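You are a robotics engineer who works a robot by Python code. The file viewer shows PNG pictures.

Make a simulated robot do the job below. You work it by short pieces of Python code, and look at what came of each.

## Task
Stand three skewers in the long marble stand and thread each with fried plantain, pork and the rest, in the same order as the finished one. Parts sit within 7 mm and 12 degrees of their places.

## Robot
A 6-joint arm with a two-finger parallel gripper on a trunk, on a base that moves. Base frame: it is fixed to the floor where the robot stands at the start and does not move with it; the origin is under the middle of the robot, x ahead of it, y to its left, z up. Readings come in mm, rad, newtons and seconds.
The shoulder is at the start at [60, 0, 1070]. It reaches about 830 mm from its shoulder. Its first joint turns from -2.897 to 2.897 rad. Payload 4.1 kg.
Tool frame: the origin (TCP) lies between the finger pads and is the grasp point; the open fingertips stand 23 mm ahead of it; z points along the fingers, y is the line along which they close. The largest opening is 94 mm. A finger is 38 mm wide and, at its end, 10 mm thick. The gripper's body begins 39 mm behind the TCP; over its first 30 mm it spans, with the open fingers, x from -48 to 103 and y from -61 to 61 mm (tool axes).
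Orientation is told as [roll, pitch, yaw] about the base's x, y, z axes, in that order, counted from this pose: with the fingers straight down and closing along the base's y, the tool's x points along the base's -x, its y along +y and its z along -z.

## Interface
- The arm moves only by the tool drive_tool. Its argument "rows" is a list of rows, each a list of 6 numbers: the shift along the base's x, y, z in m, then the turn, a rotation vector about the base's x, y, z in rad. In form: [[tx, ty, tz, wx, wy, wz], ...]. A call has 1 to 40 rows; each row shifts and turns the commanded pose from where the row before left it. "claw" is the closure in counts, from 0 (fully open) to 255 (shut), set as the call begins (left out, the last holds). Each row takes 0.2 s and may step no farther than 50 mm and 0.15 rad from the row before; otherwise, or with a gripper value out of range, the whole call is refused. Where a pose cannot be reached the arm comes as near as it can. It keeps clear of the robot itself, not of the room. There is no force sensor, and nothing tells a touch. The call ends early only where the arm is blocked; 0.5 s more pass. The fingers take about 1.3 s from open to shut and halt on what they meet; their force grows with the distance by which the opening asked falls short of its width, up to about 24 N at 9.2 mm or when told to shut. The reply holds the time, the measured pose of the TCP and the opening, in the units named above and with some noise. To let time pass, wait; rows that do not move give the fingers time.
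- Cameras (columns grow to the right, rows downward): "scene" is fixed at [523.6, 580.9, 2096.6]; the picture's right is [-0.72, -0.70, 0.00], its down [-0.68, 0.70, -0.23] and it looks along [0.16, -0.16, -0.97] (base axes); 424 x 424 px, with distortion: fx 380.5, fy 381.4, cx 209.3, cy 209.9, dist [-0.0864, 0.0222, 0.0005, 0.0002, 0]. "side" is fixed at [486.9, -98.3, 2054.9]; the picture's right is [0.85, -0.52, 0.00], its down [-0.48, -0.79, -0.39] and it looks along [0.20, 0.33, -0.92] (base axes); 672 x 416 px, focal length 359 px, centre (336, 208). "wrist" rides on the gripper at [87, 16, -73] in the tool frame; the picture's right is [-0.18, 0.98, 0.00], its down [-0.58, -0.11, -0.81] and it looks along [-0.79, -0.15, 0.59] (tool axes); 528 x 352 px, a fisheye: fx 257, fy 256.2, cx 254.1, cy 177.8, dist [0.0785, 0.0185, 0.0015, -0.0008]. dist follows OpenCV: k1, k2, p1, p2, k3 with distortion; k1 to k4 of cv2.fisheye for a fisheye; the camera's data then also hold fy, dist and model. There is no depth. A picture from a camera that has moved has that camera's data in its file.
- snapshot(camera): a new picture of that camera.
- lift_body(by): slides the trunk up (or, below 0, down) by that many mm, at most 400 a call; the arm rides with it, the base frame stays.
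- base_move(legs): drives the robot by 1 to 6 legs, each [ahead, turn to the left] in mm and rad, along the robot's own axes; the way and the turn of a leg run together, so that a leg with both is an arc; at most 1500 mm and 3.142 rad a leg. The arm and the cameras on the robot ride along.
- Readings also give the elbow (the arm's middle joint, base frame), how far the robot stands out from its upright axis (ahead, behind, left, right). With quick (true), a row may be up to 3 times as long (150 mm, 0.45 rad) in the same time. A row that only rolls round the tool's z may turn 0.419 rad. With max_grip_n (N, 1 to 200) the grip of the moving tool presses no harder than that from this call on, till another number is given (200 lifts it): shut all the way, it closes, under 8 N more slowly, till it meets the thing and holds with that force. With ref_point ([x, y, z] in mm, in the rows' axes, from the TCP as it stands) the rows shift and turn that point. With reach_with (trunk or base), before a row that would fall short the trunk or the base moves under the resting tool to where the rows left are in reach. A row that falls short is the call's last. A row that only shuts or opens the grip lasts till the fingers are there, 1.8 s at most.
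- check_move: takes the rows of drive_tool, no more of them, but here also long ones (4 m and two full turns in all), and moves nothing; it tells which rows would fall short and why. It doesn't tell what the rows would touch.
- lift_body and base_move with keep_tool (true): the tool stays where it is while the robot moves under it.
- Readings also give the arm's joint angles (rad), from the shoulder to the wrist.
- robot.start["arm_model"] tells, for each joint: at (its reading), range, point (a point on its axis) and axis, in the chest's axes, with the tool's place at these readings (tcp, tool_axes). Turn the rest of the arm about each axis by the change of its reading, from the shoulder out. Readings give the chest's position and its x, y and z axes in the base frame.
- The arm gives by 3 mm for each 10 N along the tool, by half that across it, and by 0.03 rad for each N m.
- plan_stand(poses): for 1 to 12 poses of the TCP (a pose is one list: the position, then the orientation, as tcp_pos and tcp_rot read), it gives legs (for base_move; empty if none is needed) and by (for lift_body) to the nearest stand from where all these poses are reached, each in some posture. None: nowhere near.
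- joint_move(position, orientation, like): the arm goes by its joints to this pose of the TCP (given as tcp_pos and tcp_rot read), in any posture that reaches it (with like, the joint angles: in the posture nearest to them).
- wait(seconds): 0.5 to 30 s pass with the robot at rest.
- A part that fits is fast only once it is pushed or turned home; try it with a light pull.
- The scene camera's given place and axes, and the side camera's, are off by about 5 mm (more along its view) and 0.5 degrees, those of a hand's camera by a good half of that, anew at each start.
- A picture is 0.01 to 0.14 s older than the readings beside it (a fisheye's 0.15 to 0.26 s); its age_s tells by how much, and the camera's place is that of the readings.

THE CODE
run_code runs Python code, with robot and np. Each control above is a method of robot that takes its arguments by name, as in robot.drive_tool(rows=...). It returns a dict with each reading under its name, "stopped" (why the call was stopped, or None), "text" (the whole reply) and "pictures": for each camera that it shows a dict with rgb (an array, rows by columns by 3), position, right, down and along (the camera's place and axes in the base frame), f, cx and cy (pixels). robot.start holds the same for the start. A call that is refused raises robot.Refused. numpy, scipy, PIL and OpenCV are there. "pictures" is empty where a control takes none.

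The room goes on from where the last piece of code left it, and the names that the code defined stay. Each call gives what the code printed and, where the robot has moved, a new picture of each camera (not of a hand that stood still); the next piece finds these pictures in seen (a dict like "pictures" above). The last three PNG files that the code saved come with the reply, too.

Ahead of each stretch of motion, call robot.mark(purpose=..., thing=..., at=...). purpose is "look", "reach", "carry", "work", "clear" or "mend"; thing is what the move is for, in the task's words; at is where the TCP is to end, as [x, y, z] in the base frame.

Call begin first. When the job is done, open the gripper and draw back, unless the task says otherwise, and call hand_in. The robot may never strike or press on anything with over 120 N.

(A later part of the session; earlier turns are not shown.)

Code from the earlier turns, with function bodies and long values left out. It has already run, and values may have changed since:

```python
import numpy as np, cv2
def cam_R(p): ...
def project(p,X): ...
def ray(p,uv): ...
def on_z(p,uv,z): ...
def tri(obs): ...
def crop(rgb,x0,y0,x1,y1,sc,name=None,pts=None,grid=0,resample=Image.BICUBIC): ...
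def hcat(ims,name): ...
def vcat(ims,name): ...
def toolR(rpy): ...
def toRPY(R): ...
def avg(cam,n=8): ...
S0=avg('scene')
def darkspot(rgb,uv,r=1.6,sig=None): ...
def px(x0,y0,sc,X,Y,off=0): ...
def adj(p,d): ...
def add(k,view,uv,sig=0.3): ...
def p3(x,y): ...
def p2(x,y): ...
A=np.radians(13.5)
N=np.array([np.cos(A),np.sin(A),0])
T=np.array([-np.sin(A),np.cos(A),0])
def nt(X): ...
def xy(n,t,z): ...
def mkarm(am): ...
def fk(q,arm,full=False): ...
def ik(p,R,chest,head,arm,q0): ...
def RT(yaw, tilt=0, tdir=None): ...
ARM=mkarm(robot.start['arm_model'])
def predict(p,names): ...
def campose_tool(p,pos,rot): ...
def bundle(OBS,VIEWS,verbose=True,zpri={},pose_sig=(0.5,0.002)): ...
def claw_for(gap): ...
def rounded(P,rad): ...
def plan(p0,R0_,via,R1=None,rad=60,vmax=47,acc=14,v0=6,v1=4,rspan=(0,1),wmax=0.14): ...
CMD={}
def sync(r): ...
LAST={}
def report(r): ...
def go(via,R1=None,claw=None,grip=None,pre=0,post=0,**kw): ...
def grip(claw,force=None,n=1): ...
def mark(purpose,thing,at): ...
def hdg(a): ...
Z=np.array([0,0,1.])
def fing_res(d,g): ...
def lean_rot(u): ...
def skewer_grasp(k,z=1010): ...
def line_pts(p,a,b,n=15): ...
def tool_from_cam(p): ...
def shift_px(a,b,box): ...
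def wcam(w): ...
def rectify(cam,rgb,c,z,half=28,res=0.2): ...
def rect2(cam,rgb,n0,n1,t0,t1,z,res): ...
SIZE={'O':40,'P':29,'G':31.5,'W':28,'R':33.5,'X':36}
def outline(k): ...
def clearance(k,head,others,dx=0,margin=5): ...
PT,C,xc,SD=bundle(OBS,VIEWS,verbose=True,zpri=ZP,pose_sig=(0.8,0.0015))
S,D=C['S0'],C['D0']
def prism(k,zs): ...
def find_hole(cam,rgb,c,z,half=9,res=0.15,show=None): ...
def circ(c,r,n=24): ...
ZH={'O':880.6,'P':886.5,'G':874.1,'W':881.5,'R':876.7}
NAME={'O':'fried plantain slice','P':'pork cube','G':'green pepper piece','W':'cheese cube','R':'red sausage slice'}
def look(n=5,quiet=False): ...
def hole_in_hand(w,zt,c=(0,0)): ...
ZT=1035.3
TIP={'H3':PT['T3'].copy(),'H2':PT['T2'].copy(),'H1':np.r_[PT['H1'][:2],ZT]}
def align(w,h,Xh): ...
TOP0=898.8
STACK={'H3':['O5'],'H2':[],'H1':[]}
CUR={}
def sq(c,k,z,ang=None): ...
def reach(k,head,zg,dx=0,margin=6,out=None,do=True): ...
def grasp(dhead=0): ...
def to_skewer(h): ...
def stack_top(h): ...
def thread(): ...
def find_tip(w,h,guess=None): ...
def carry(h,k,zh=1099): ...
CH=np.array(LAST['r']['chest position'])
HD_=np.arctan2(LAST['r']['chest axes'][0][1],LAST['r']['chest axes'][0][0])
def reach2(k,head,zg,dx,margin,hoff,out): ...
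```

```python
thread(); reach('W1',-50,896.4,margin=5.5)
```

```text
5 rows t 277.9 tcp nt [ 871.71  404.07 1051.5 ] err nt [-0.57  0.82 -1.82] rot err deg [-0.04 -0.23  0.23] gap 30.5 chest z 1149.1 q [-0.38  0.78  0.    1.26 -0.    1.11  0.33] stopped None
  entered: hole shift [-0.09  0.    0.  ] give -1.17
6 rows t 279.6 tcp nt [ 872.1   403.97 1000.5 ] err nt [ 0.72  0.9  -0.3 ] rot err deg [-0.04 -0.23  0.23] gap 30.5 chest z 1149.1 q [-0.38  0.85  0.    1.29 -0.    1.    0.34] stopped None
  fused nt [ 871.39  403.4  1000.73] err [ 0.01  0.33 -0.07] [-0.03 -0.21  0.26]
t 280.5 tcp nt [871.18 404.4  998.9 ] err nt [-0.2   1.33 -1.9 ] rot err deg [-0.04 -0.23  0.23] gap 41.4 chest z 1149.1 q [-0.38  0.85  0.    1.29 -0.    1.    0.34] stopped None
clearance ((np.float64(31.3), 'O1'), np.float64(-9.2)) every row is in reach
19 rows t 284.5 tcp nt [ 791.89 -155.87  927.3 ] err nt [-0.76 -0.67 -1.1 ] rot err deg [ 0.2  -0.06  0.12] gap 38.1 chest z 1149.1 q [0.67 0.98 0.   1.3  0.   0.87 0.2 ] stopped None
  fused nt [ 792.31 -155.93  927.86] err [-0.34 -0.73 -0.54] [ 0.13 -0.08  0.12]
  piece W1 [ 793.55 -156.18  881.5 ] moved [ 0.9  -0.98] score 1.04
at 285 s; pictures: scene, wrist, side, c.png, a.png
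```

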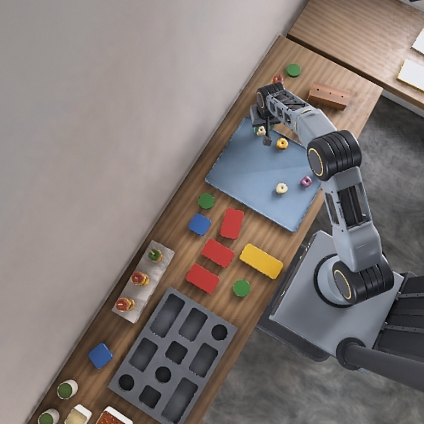

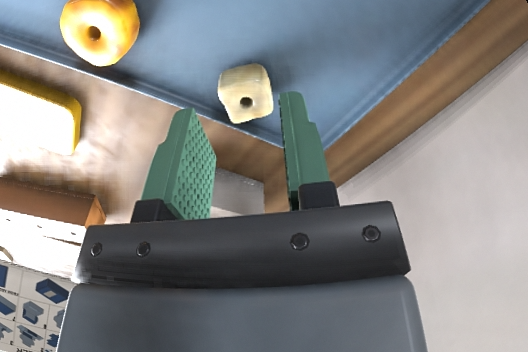

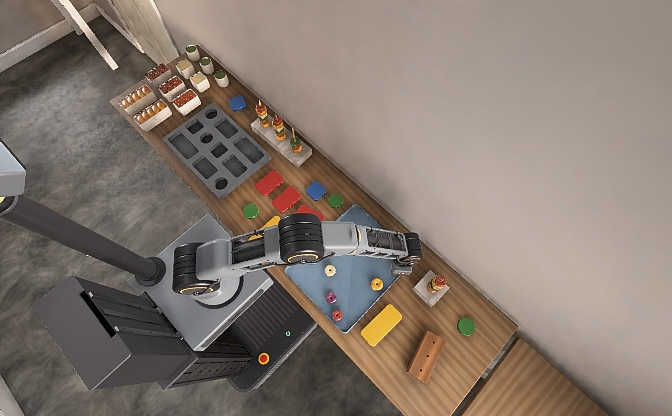

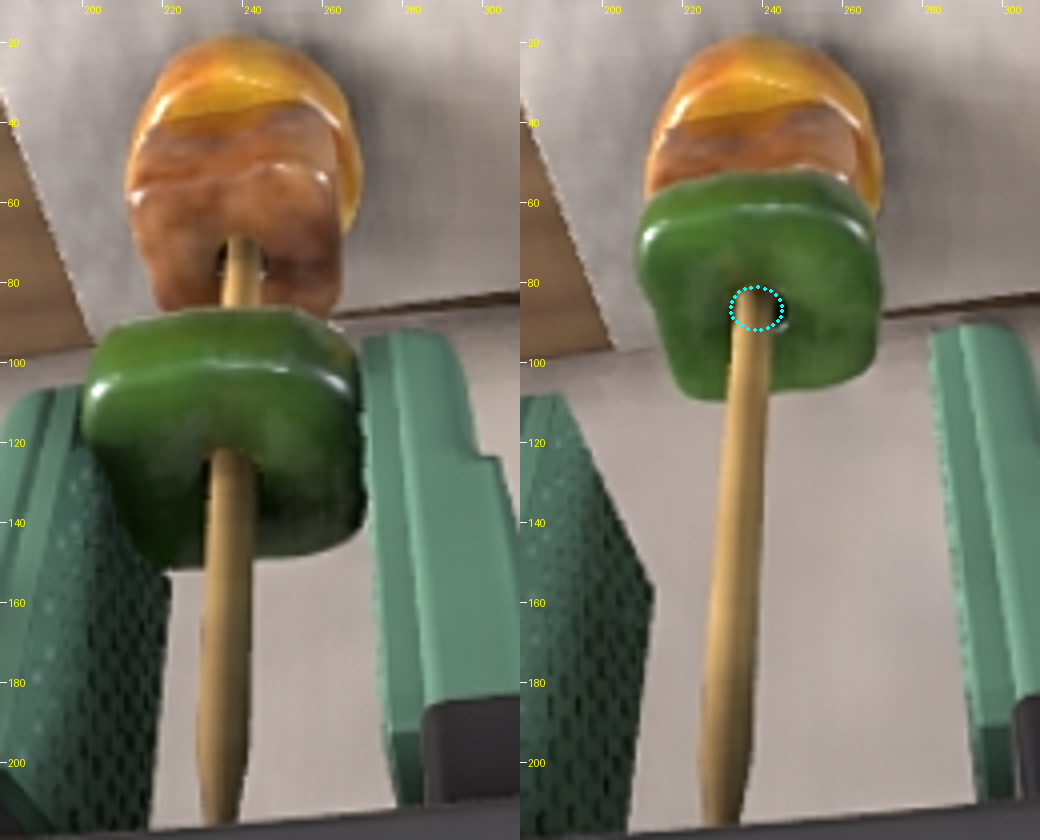

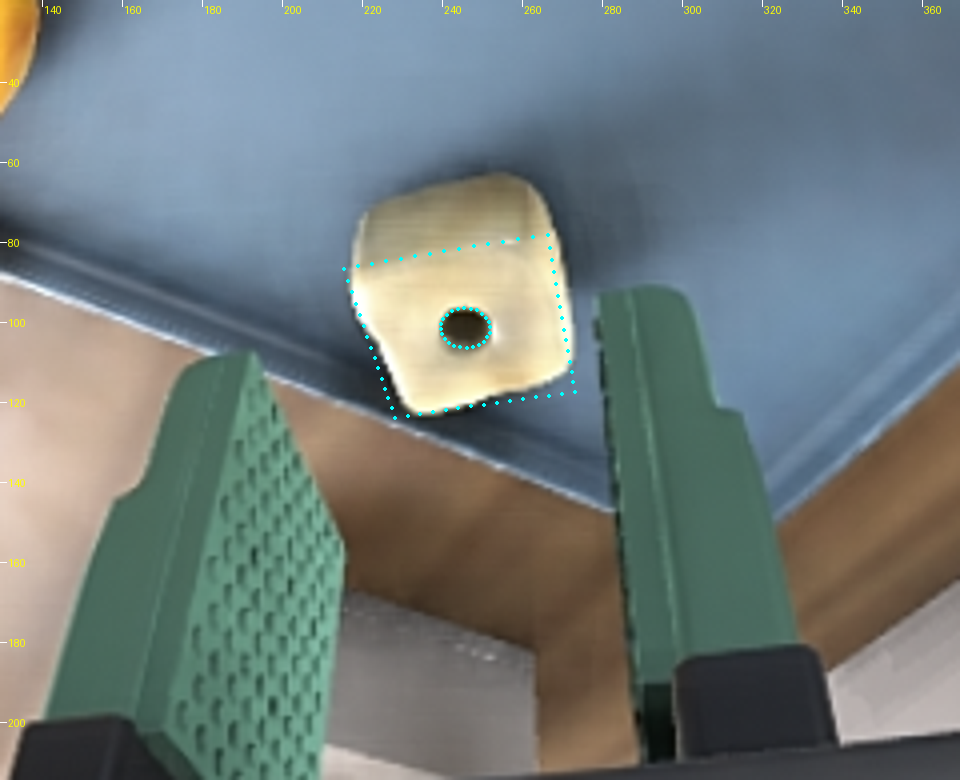

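```python
grasp(dhead=7); to_skewer('H1')
```

```text
4 rows t 285.7 tcp nt [ 793.28 -156.1   895.3 ] err nt [-0.62 -0.65 -1.1 ] rot err deg [ 0.25 -0.07 -0.18] gap 38.1 chest z 1149.1 q [0.67 1.05 0.   1.27 0.   0.83 0.09] stopped None
t 287.0 tcp nt [ 793.45 -156.24  895.4 ] err nt [-0.45 -0.79 -1.  ] rot err deg [ 0.16  0.01 -0.18] gap 26.6 chest z 1149.1 q [0.67 1.05 0.   1.27 0.   0.83 0.09] stopped None
  fused nt [ 793.88 -156.41  895.65] err [-0.01 -0.96 -0.75] [ 0.15 -0.06 -0.13]
  hole in hand [ 0.75 -0.58 14.15] 0.6
19 rows t 290.9 tcp nt [ 864.6   402.69 1099.6 ] err nt [0.37 0.08 0.15] rot err deg [-0.23  0.1   0.  ] gap 26.4 chest z 1149.1 q [-0.39  0.7   0.    1.24 -0.    1.2   0.34] stopped None
  fused nt [ 864.37  402.56 1099.38] err [ 0.14 -0.04 -0.07] [-0.22  0.07  0.01]
  hole in hand [ 0.83 -0.64 14.15] 0.44 gap 26.4
  tip px [244.25  81.06] width 5.0 tip nt [ 862.85  402.   1035.1 ] lean [1.02 0.33] correction [-0.69  0.21]
at 291 s; pictures: scene, wrist, side, b.png
```

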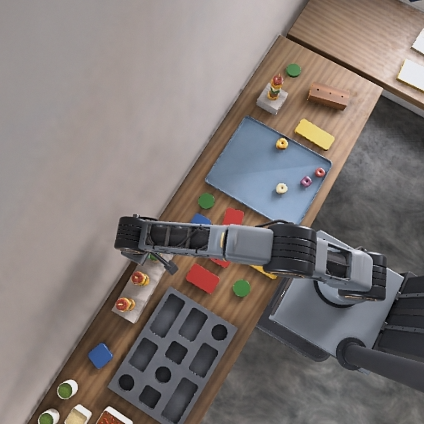

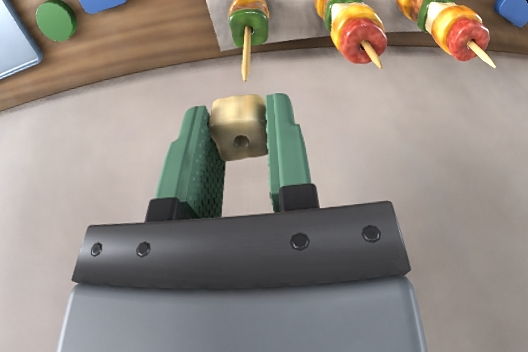

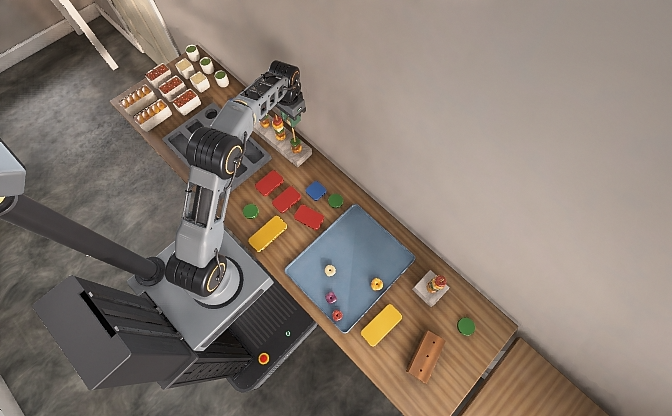

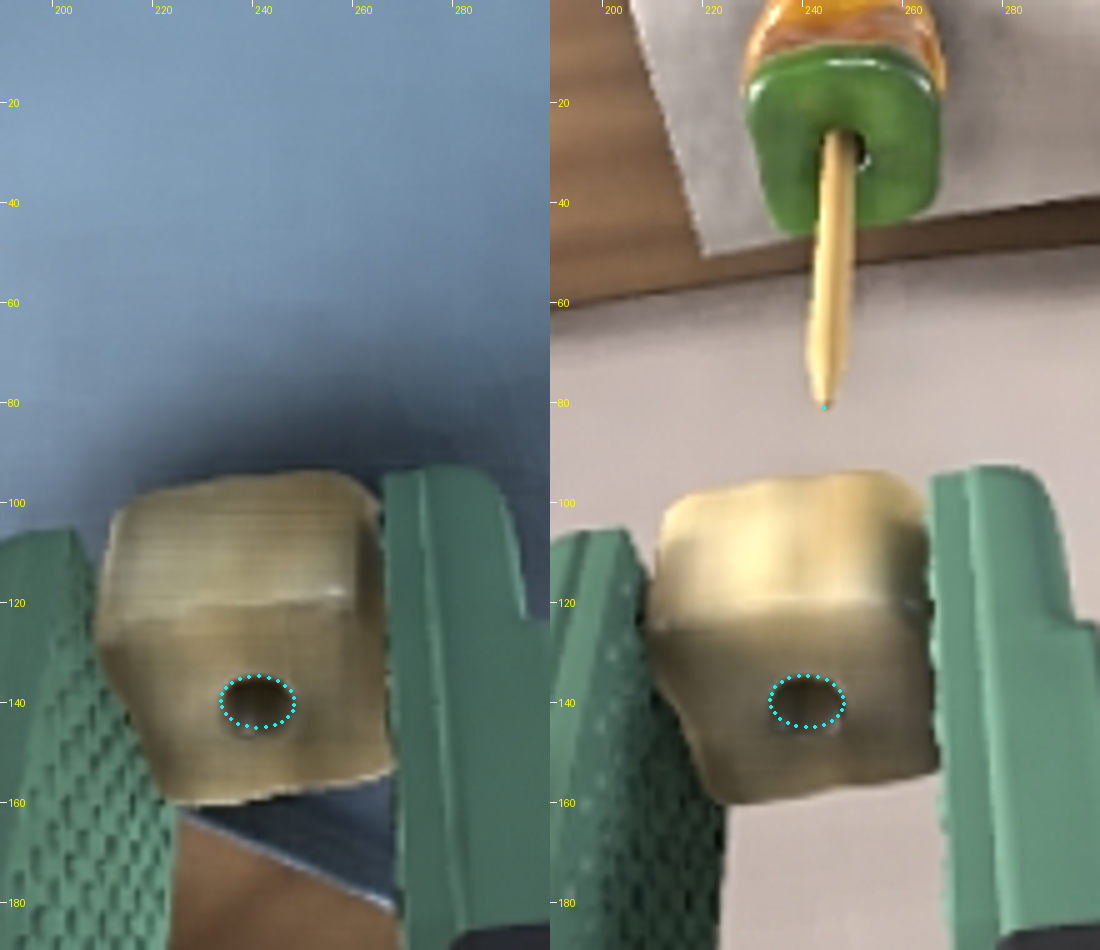

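```python
thread(); reach('O1',-86,890,dx=-1.5,margin=6)
```

```text
5 rows t 292.3 tcp nt [ 864.16  402.59 1058.4 ] err nt [ 0.62 -0.23 -2.05] rot err deg [-0.23 -0.01  0.  ] gap 26.4 chest z 1149.1 q [-0.39  0.74  0.    1.3  -0.    1.11  0.35] stopped None
  entered: hole shift [-0.02  0.02  0.  ] give -0.86
6 rows t 293.8 tcp nt [862.51 402.99 999.6 ] err nt [-0.44  0.36 -1.2 ] rot err deg [ 0.07 -0.28  0.  ] gap 26.4 chest z 1149.1 q [-0.39  0.82  0.    1.34 -0.    0.97  0.35] stopped None
  fused nt [ 862.56  402.28 1000.19] err [-0.39 -0.35 -0.61] [ 0.03 -0.3   0.02]
t 294.8 tcp nt [862.65 403.16 999.5 ] err nt [-0.3   0.53 -1.3 ] rot err deg [ 0.07 -0.28  0.  ] gap 38.7 chest z 1149.1 q [-0.39  0.82  0.    1.34 -0.    0.97  0.35] stopped None
clearance ((np.float64(94.1), 'X1'), np.float64(9.6)) every row is in reach
21 rows t 299.2 tcp nt [ 703.46 -148.52  921.5 ] err nt [-1.34  0.36 -0.5 ] rot err deg [-0.23  0.04 -0.09] gap 50.8 chest z 1149.1 q [ 0.77  0.81  0.    1.67 -0.01  0.67  0.74] stopped None
  fused nt [ 703.82 -148.77  921.62] err [-0.98  0.12 -0.38] [-0.16  0.11 -0.04]
  piece O1 [ 705.54 -151.57  880.6 ] moved [ 0.63 -1.19] score 0.85
at 299 s; pictures: scene, wrist, side, c.png, a.png
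```

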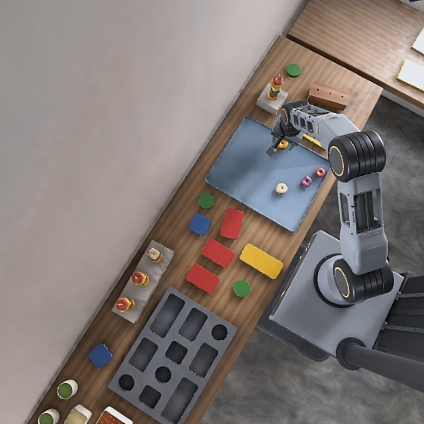

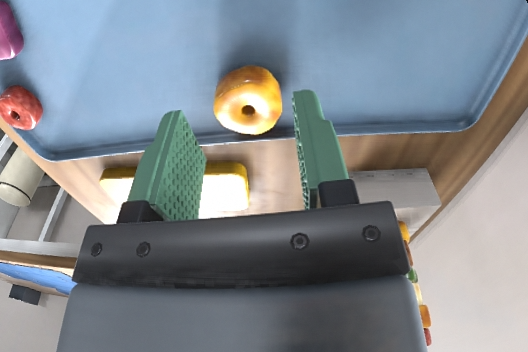

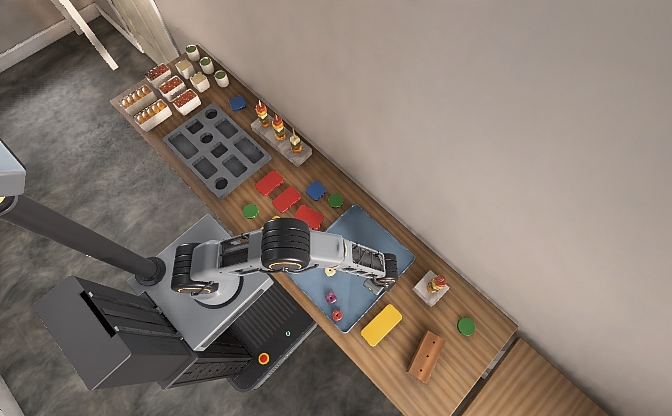

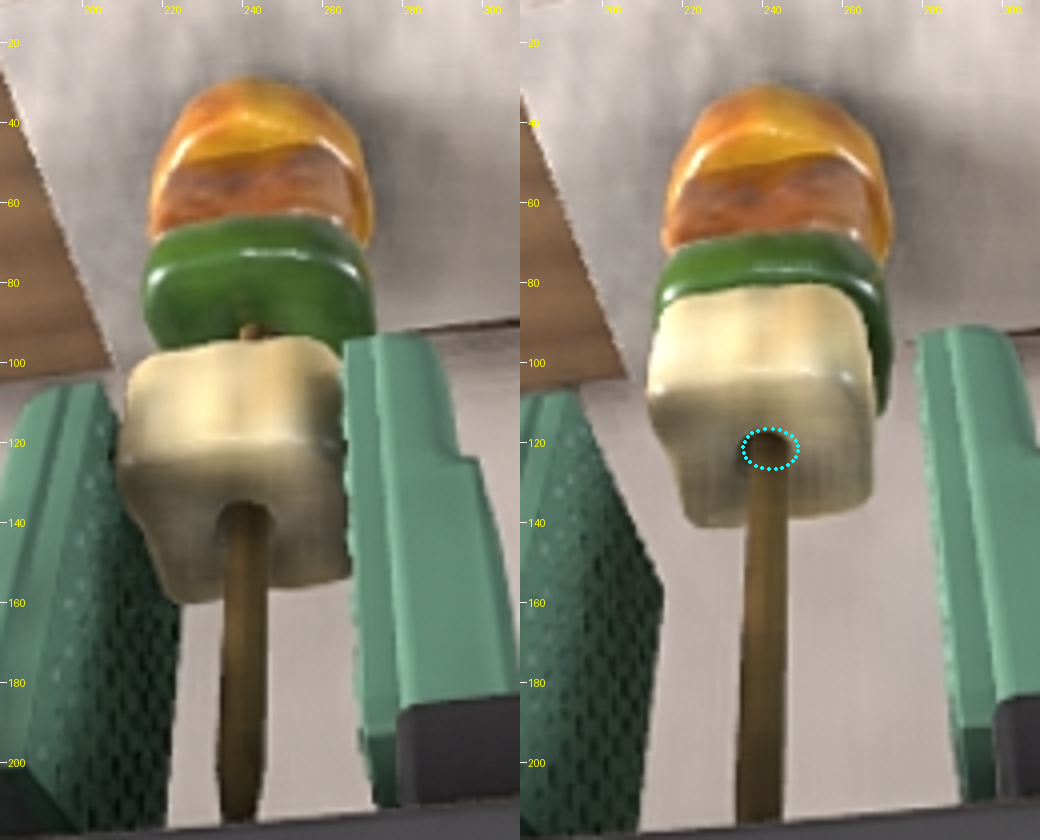

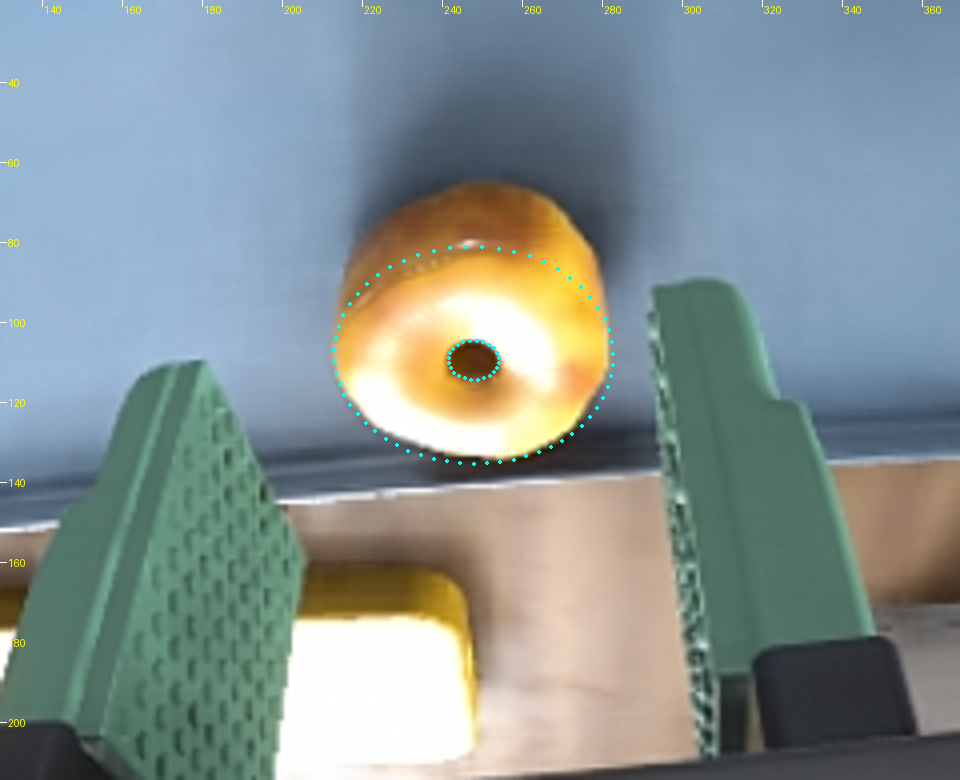

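```python
grasp(); to_skewer('H1')
```

```text
4 rows t 300.5 tcp nt [ 706.42 -150.78  889.2 ] err nt [ 0.   -0.58 -0.8 ] rot err deg [-0.23  0.04 -0.09] gap 50.8 chest z 1149.1 q [ 0.77  0.89  0.    1.63 -0.01  0.62  0.74] stopped None
t 301.9 tcp nt [ 706.35 -151.07  888.8 ] err nt [-0.07 -0.87 -1.2 ] rot err deg [-0.35  0.03 -0.09] gap 35.2 chest z 1149.1 q [ 0.77  0.89  0.    1.63 -0.01  0.62  0.74] stopped None
  fused nt [ 706.45 -151.1   889.27] err [ 0.03 -0.91 -0.73] [-0.34  0.07 -0.03]
  hole in hand [-0.63  0.08  8.67] 0.74
20 rows t 306.0 tcp nt [ 860.81  402.36 1095.6 ] err nt [-1.41  0.47 -1.47] rot err deg [ 0.23  0.01 -0.06] gap 35.0 chest z 1149.1 q [-0.39  0.69  0.    1.27  0.    1.18  0.34] stopped None
  fused nt [ 861.34  402.05 1096.17] err [-0.89  0.15 -0.91] [0.24 0.05 0.  ]
  hole in hand [-0.45 -0.16  8.67] 0.35 gap 35.0
  tip px [243.75  89.69] width 4.9 tip nt [ 863.96  401.12 1035.1 ] lean [ 2.12 -0.55] correction [ 2.18 -0.87]
at 306 s; pictures: scene, wrist, side, b.png
```

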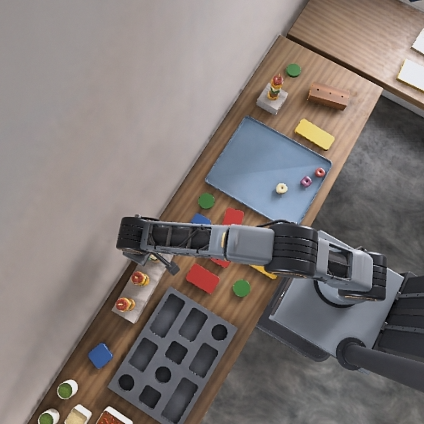

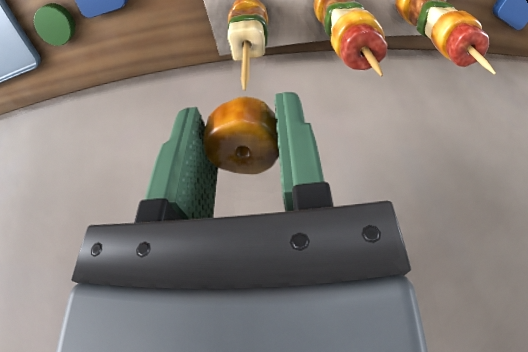

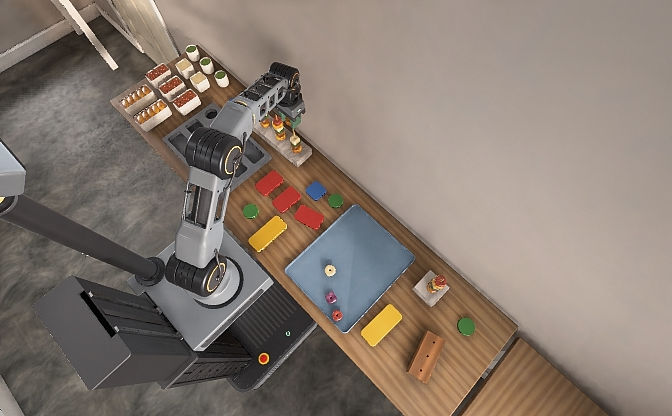

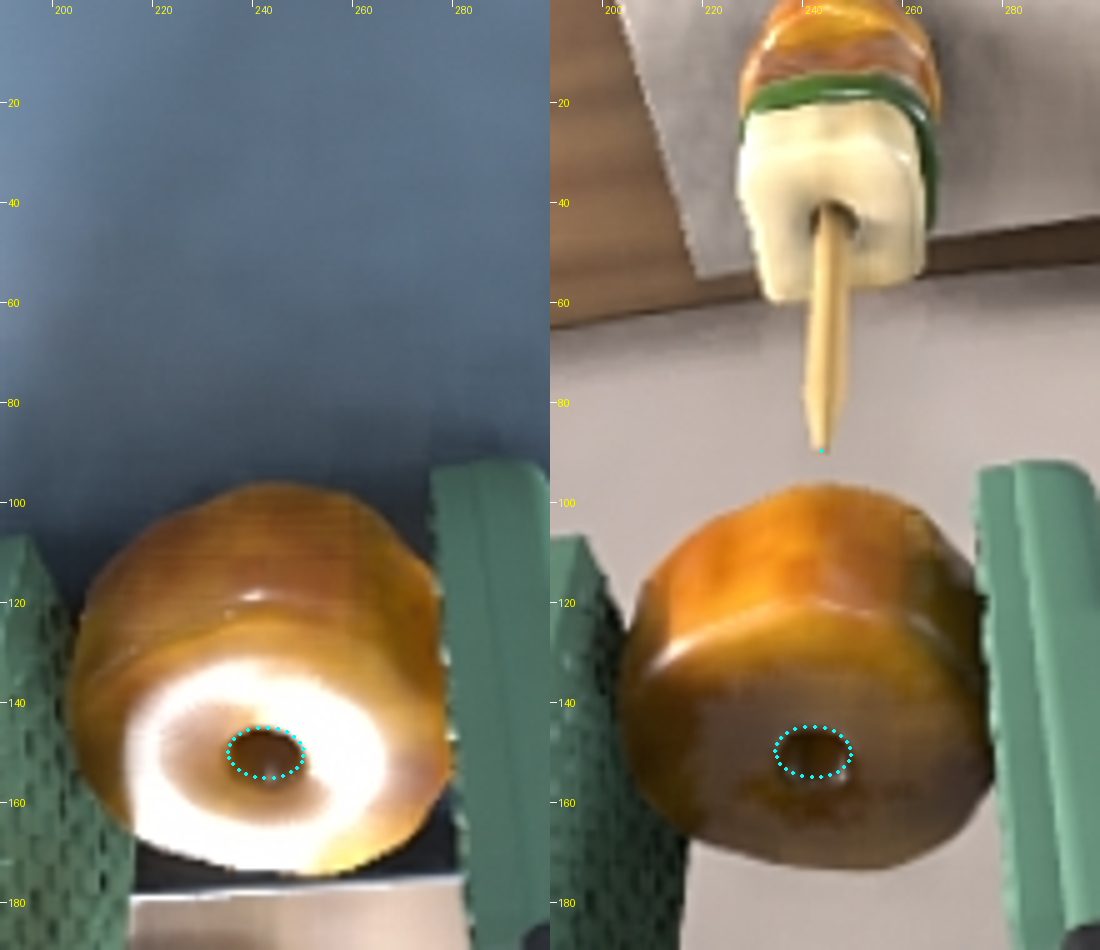

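```python
thread(); reach('R2',-6,889.5,dx=7.5,margin=5.5,out=20*N+15*T)
```

```text
5 rows t 307.3 tcp nt [ 863.43  402.56 1052.6 ] err nt [-0.97  1.53 -1.47] rot err deg [ 0.22  0.13 -0.06] gap 35.0 chest z 1149.1 q [-0.38  0.75  0.    1.3   0.    1.09  0.34] stopped None
  entered: hole shift [-0.05  0.16  0.  ] give -0.85
6 rows t 309.0 tcp nt [864.28 402.25 999.1 ] err nt [ 1.02  0.93 -1.77] rot err deg [ 0.22  0.13 -0.06] gap 35.0 chest z 1149.1 q [-0.38  0.83  0.    1.34  0.    0.98  0.34] stopped None
  fused nt [ 863.36  401.39 1000.01] err [ 0.1   0.07 -0.87] [ 0.23  0.1  -0.02]
t 309.9 tcp nt [864.31 402.35 999.  ] err nt [ 1.05  1.03 -1.87] rot err deg [ 0.22  0.13 -0.06] gap 49.8 chest z 1149.1 q [-0.38  0.83  0.    1.34  0.    0.98  0.34] stopped None
clearance ((np.float64(5.8), 'X1'), np.float64(5.0)) every row is in reach
20 rows t 314.0 tcp nt [ 549.43 -128.72  920.6 ] err nt [-1.91 -0.74 -0.9 ] rot err deg [-0.19 -0.21  0.23] gap 43.4 chest z 1149.1 q [ 1.02  0.58  0.    2.13  0.    0.42 -0.92] stopped None
  fused nt [ 549.68 -128.72  921.35] err [-1.66 -0.74 -0.15] [-0.15 -0.2   0.3 ]
  piece R2 [ 543.78 -127.52  876.7 ] moved [-0.11 -0.32] score 0.98
at 314 s; pictures: scene, wrist, side, c.png, a.png
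```

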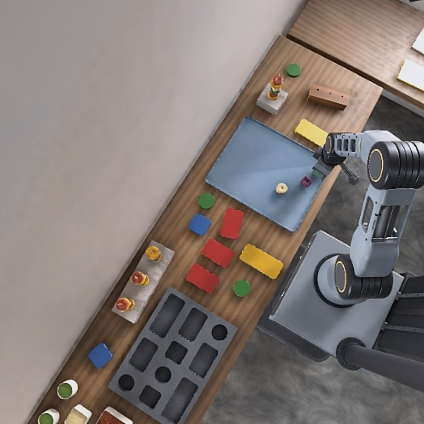

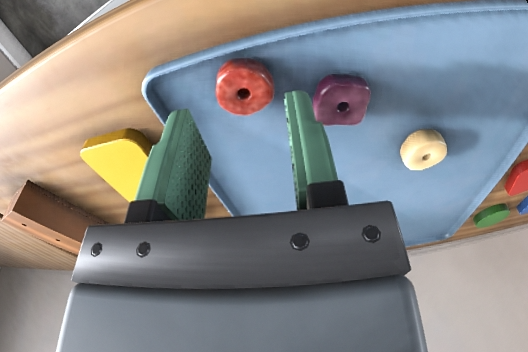

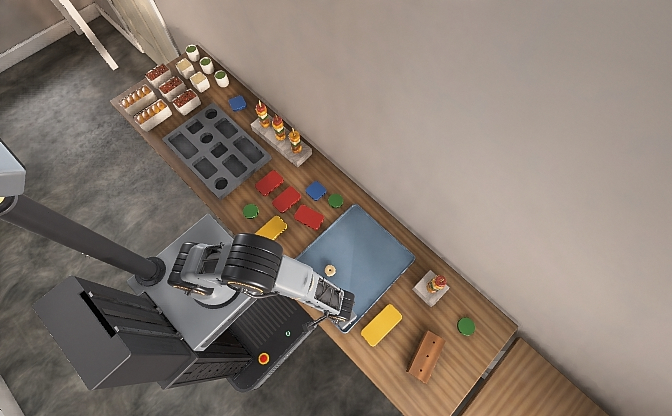

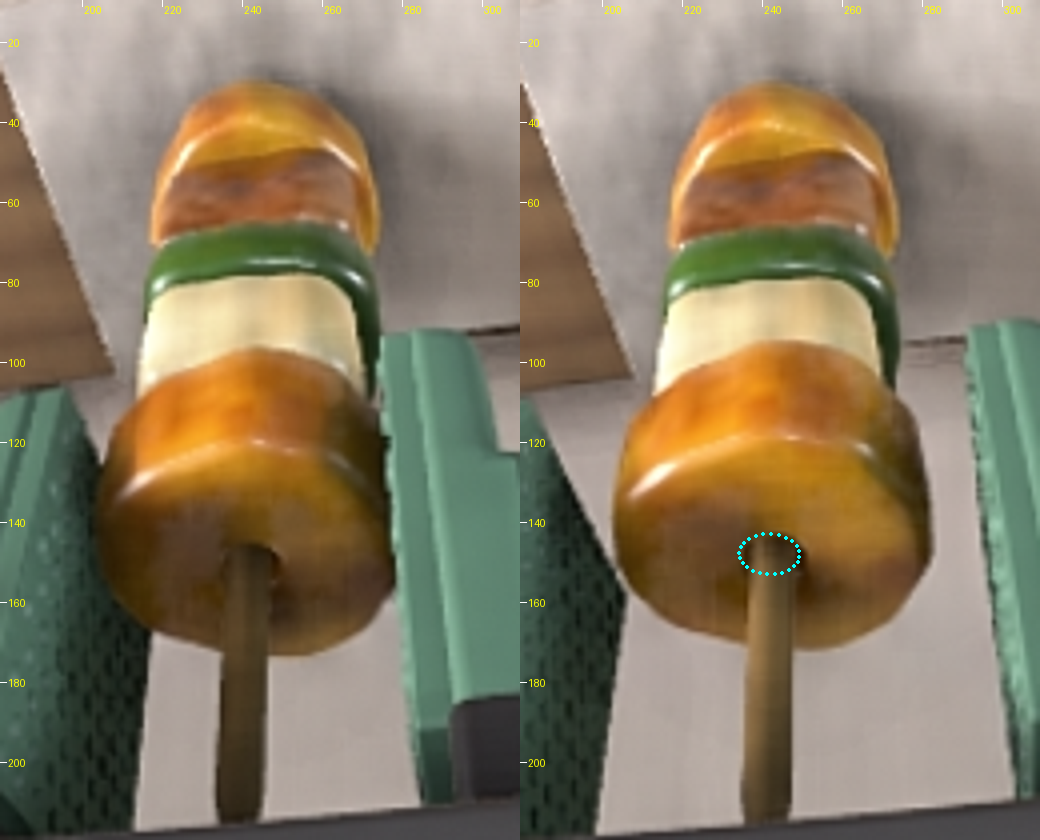

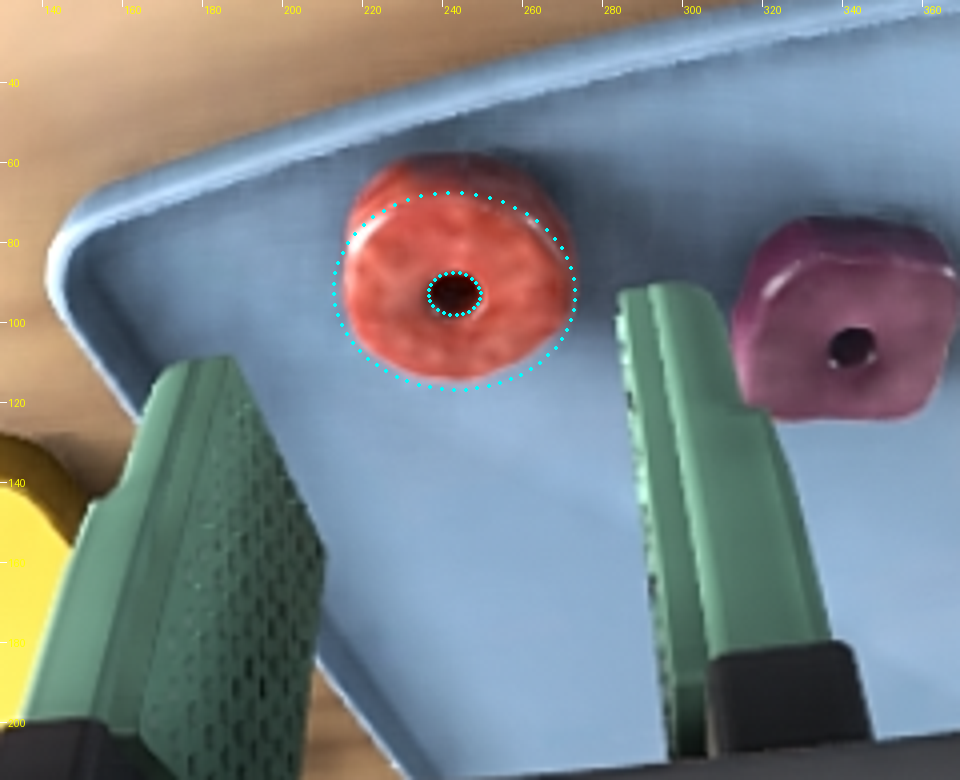

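```python
w=CUR['w']; E=on_z(w['cam'],[px(130,20,4,732,320),px(130,20,4,745,400),px(130,20,4,760,270)],872)
l=hdg(A+np.radians(CUR['head']+90)); side=(E-CUR['X'])@l; print('purple edge beside the slice',side,'finger outer',43.4/2+11.5)
assert side.min()>43.4/2+11.5+2
grasp(); CUR['dx']=0; to_skewer('H1')
```

```text
purple edge beside the slice [37.83 39.65 41.95] finger outer 33.2
4 rows t 315.2 tcp nt [ 551.45 -129.31  889.3 ] err nt [-1.45 -1.74 -0.2 ] rot err deg [-0.19 -0.21  0.23] gap 43.4 chest z 1149.1 q [ 1.02  0.68  0.    2.11  0.    0.35 -0.91] stopped None
t 316.4 tcp nt [ 551.38 -129.19  889.1 ] err nt [-1.53 -1.62 -0.4 ] rot err deg [-0.19 -0.21  0.23] gap 31.0 chest z 1149.1 q [ 1.02  0.68  0.    2.11  0.    0.35 -0.91] stopped None
  fused nt [ 552.43 -128.73  889.69] err [-0.47 -1.17  0.19] [-0.15 -0.25  0.22]
  hole in hand [ 7.66 -0.58 12.99] 0.79
20 rows t 320.5 tcp nt [ 870.54  402.6  1092.4 ] err nt [-1.03  0.5  -1.09] rot err deg [-0.04 -0.29  0.17] gap 30.9 chest z 1149.1 q [-0.38  0.73  0.    1.22  0.    1.19  0.34] stopped None
  fused nt [ 870.7   402.16 1092.73] err [-0.88  0.06 -0.76] [-0.01 -0.25  0.22]
  hole in hand [ 7.66 -0.47 12.99] 0.62 gap 30.9
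  tip px [243.66  77.02] width 4.9 tip nt [ 862.58  402.74 1035.1 ] lean [0.74 1.07] correction [-0.59  1.49]
at 321 s; pictures: scene, wrist, side, b.png
```

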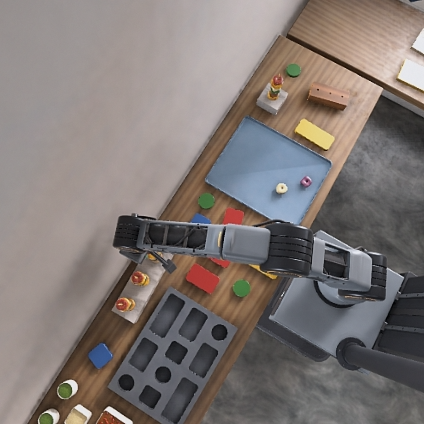

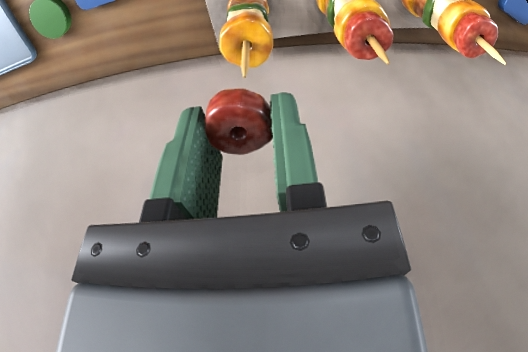

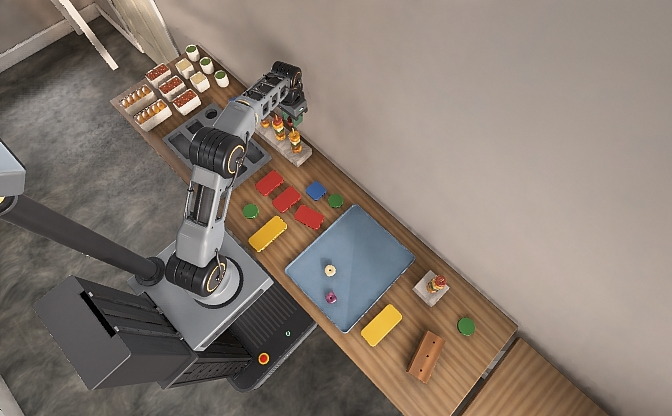

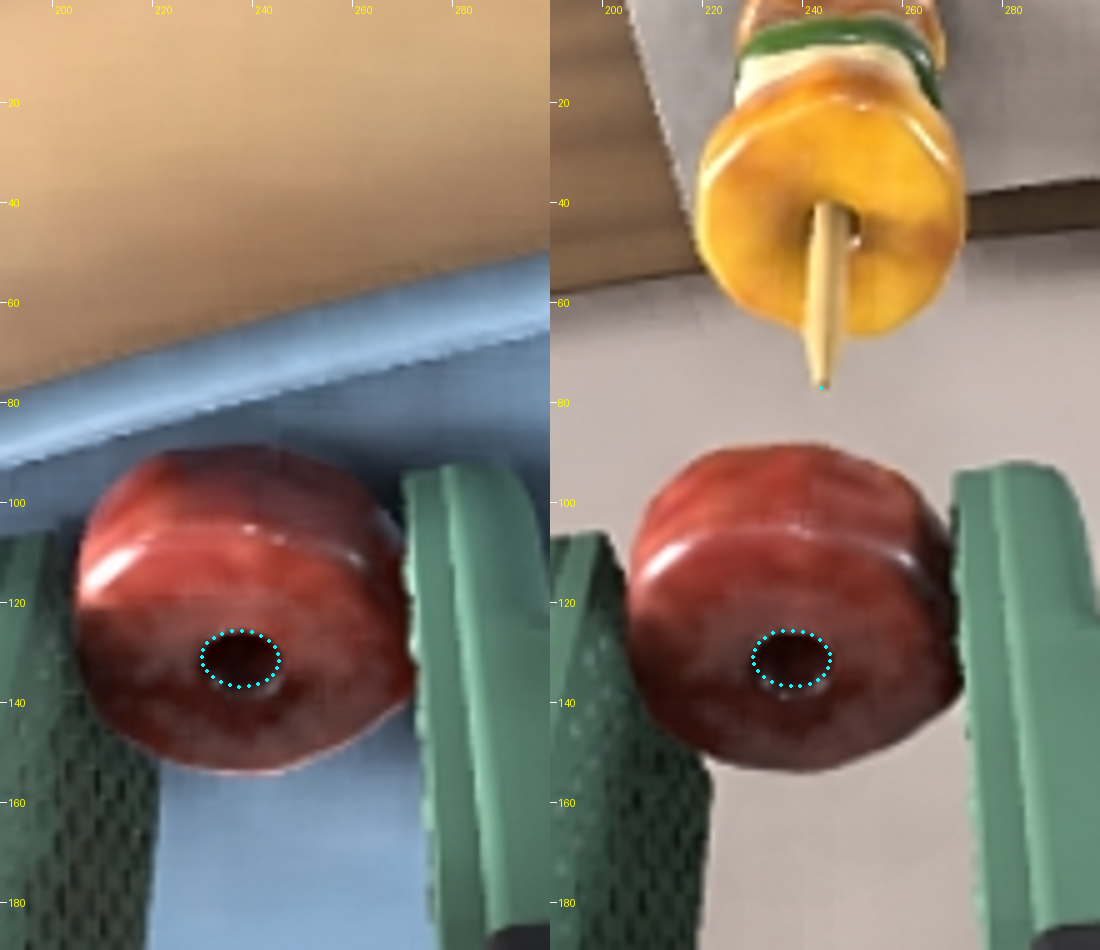

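```python
thread()
p=CMD['p'].copy(); end=xy(700,440,1125)
mark("clear","the finished skewers",end)
go([p-70*N+25*Z],v1=14)
go([end],claw=0,v0=14,post=2)
WF=look(6); SF=avg('scene',4); DF=avg('side',4)
crop(WF['rgb'],90,60,400,215,5,'a.png',grid=20)
hcat([crop(SF['rgb'],0,0,424,424,2),crop(np.abs(SF['rgb']-S0['rgb'])*3,0,0,424,424,2)],'b.png')
```

```text
5 rows t 321.8 tcp nt [ 871.41  402.8  1054.1 ] err nt [ 0.43 -0.78 -0.39] rot err deg [-0.04 -0.29  0.17] gap 30.9 chest z 1149.1 q [-0.38  0.77  0.    1.26 -0.    1.11  0.34] stopped None
  entered: hole shift [-0.01  0.03  0.  ] give -0.27
4 rows t 323.0 tcp nt [ 870.71  402.46 1018.8 ] err nt [ 0.03 -0.7  -0.49] rot err deg [-0.04 -0.29  0.17] gap 30.9 chest z 1149.1 q [-0.38  0.82  0.    1.29 -0.    1.03  0.34] stopped None
  fused nt [ 870.44  402.49 1018.71] err [-0.23 -0.66 -0.58] [-0.04 -0.25  0.2 ]
t 324.0 tcp nt [ 868.64  403.26 1019.6 ] err nt [-2.04  0.11  0.31] rot err deg [-0.04 -0.29  0.17] gap 43.7 chest z 1149.1 q [-0.38  0.82  0.    1.29 -0.    1.03  0.34] stopped None
4 rows t 325.2 tcp nt [ 801.83  402.54 1044.  ] err nt [ 1.15 -0.61 -0.29] rot err deg [-0.04 -0.4   0.17] gap 43.7 chest z 1149.1 q [-0.44  0.58  0.    1.61 -0.    0.94  0.39] stopped None
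8 rows t 326.9 tcp nt [ 698.74  439.22 1124.8 ] err nt [-1.26 -0.78 -0.2 ] rot err deg [-0.04 -0.4   0.17] gap 93.7 chest z 1149.1 q [-0.62  0.27  0.    1.83 -0.    1.03  0.57] stopped None
  fused nt [ 698.96  439.32 1124.68] err [-1.04 -0.68 -0.32] [-0.01 -0.41  0.2 ]
at 327 s; pictures: scene, wrist, side, c.png, a.png, b.png
```

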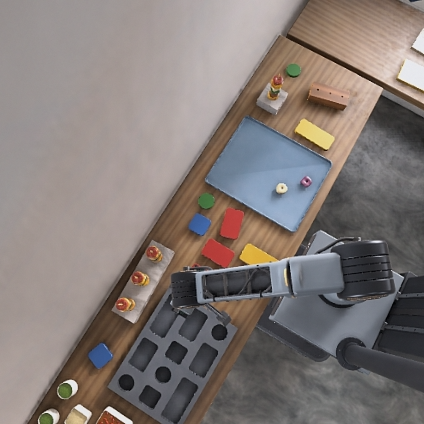

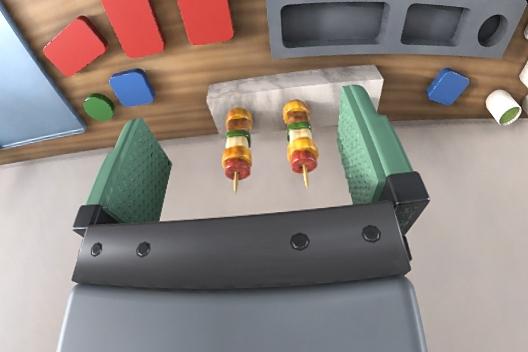

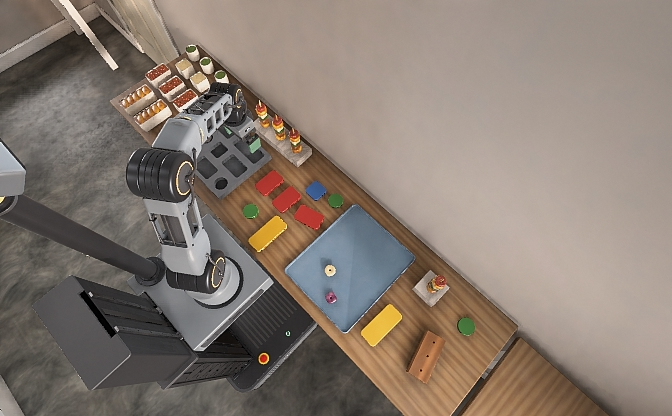

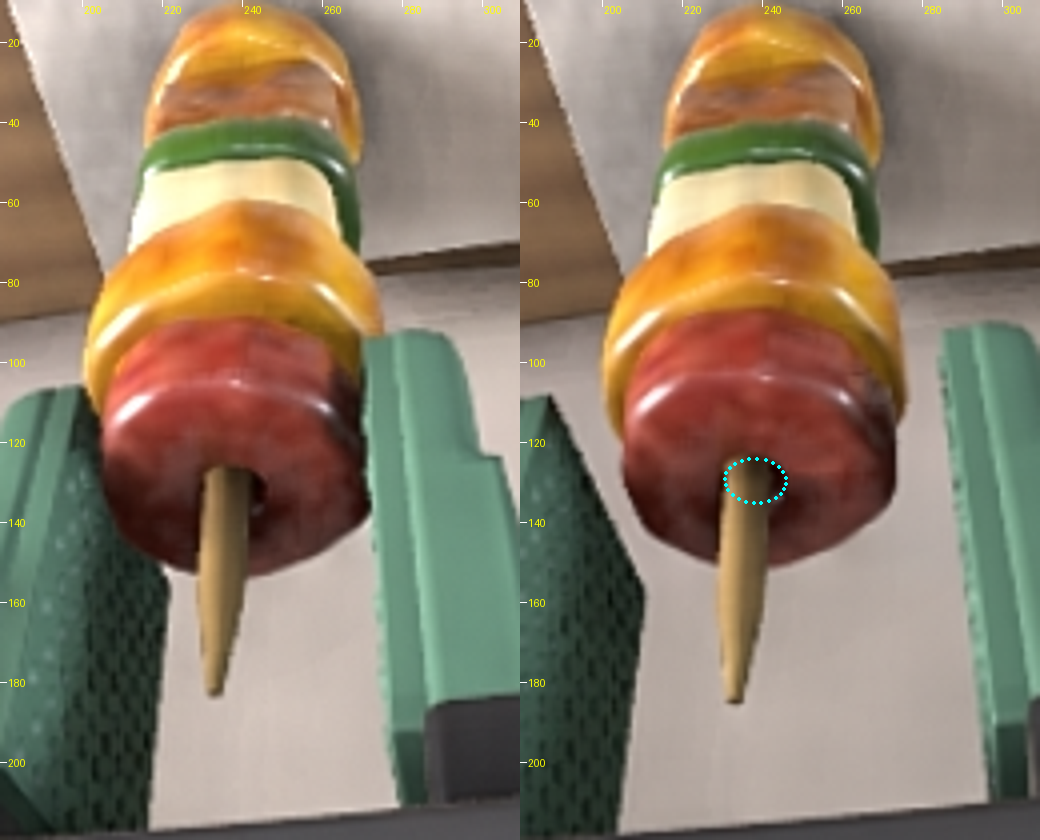

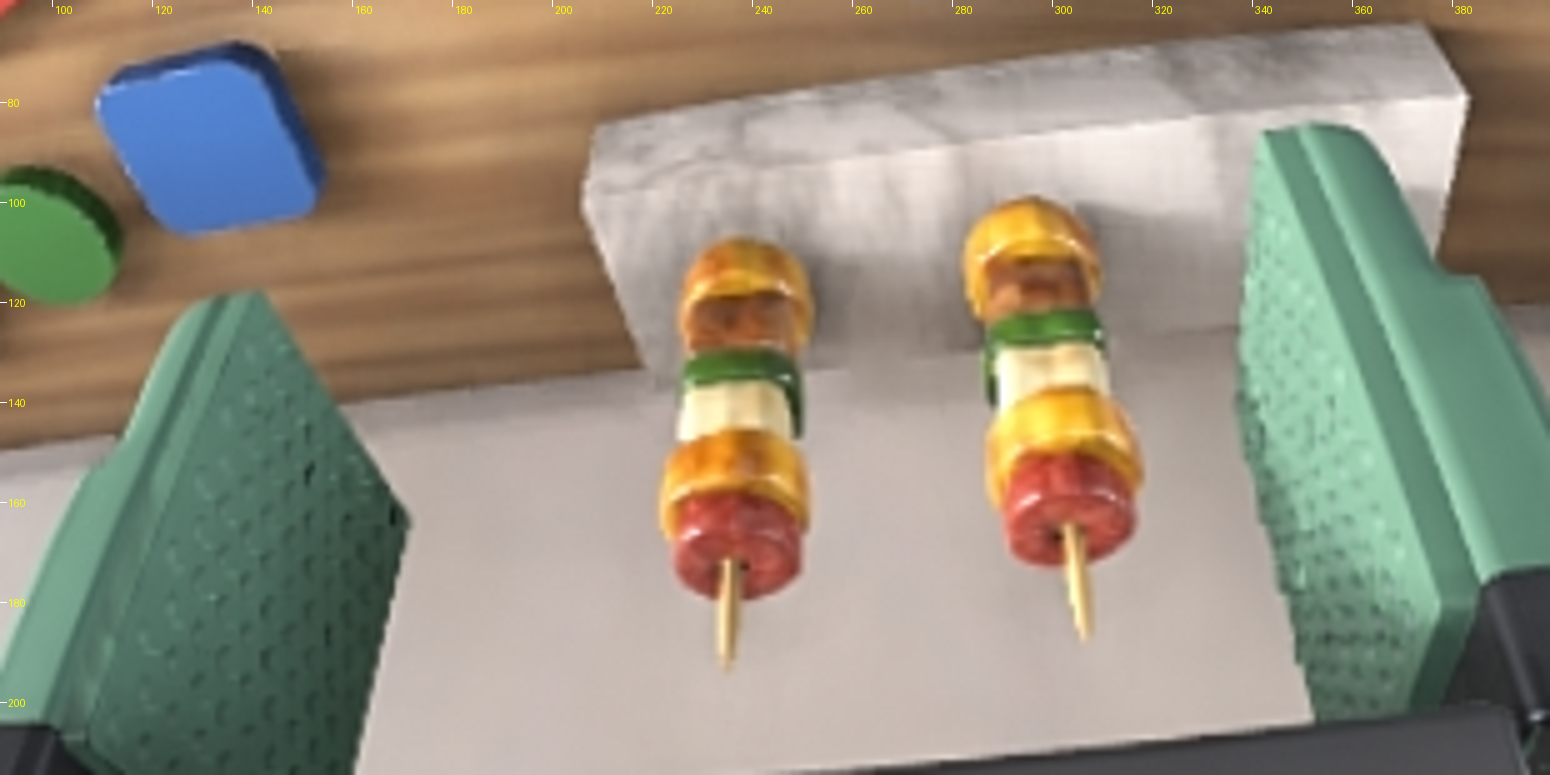

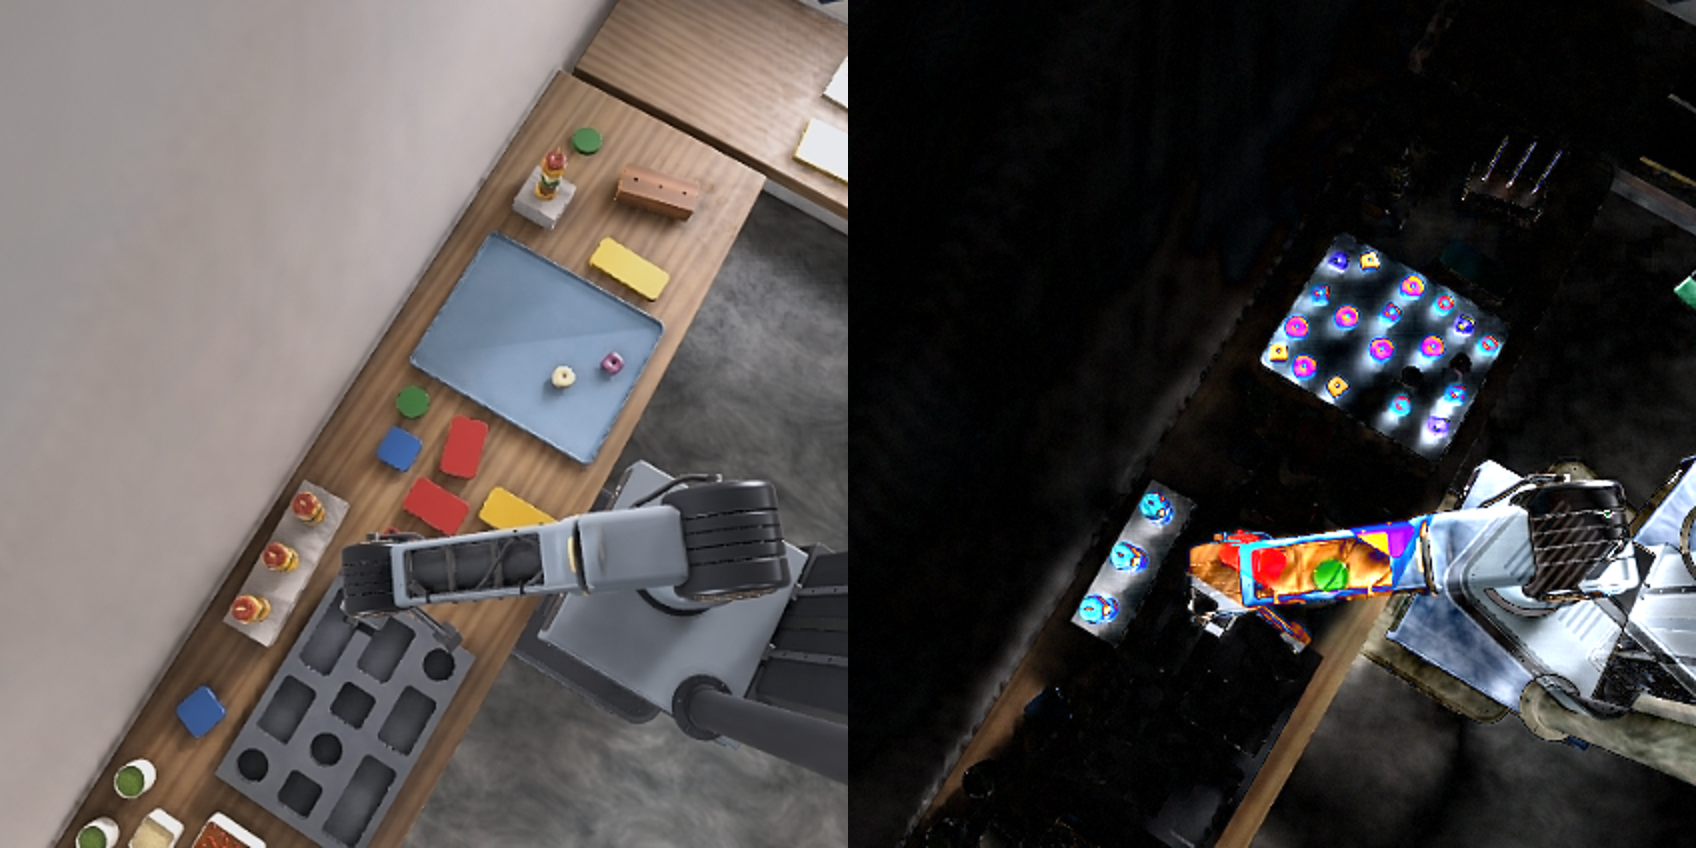

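```python
for h,a,b in (('H1',(731,567),(726,668)),('H2',(1070,530),(1086,641))):
    red=on_z(WF['cam'],[px(90,60,5,*a)],1005.4)[0]; tip=on_z(WF['cam'],[px(90,60,5,*b)],ZT)[0]
    print(h,'red top off axis',nt(red-PT[h])[:2],'tip off axis',nt(tip-PT[h])[:2],'lean deg',np.degrees(np.linalg.norm((tip-PT[h])[:2])/136.5).round(1))
print('H3 tip off axis when last seen',nt(TIP['H3']-PT['H3'])[:2])
def axis_pts(h): return np.array([np.r_[PT[h][:2],z] for z in (TOP0,1005.5,ZT)])
P_=np.concatenate([axis_pts(h) for h in ('H1','H2','H3')])
hcat([crop(DF['rgb'],245,90,320,175,9,grid=10,pts=project(D,P_)),crop(SF['rgb'],105,235,180,325,8,grid=10,pts=project(S,P_))],'a.png')
print(STACK)
```

```text
H1 red top off axis [-0.51 -0.53] tip off axis [-0.86 -0.42] lean deg 0.4
H2 red top off axis [-0.48 -1.98] tip off axis [ 2.92 -1.57] lean deg 1.4
H3 tip off axis when last seen [ 5.2  -1.56]
{'H3': ['O5', 'P3', 'G2', 'W3', 'O2', 'R1'], 'H2': ['O4', 'P2', 'G1', 'W2', 'O3', 'R3'], 'H1': ['O6', 'P1', 'G3', 'W1', 'O1', 'R2']}
at 327 s; pictures: a.png
```

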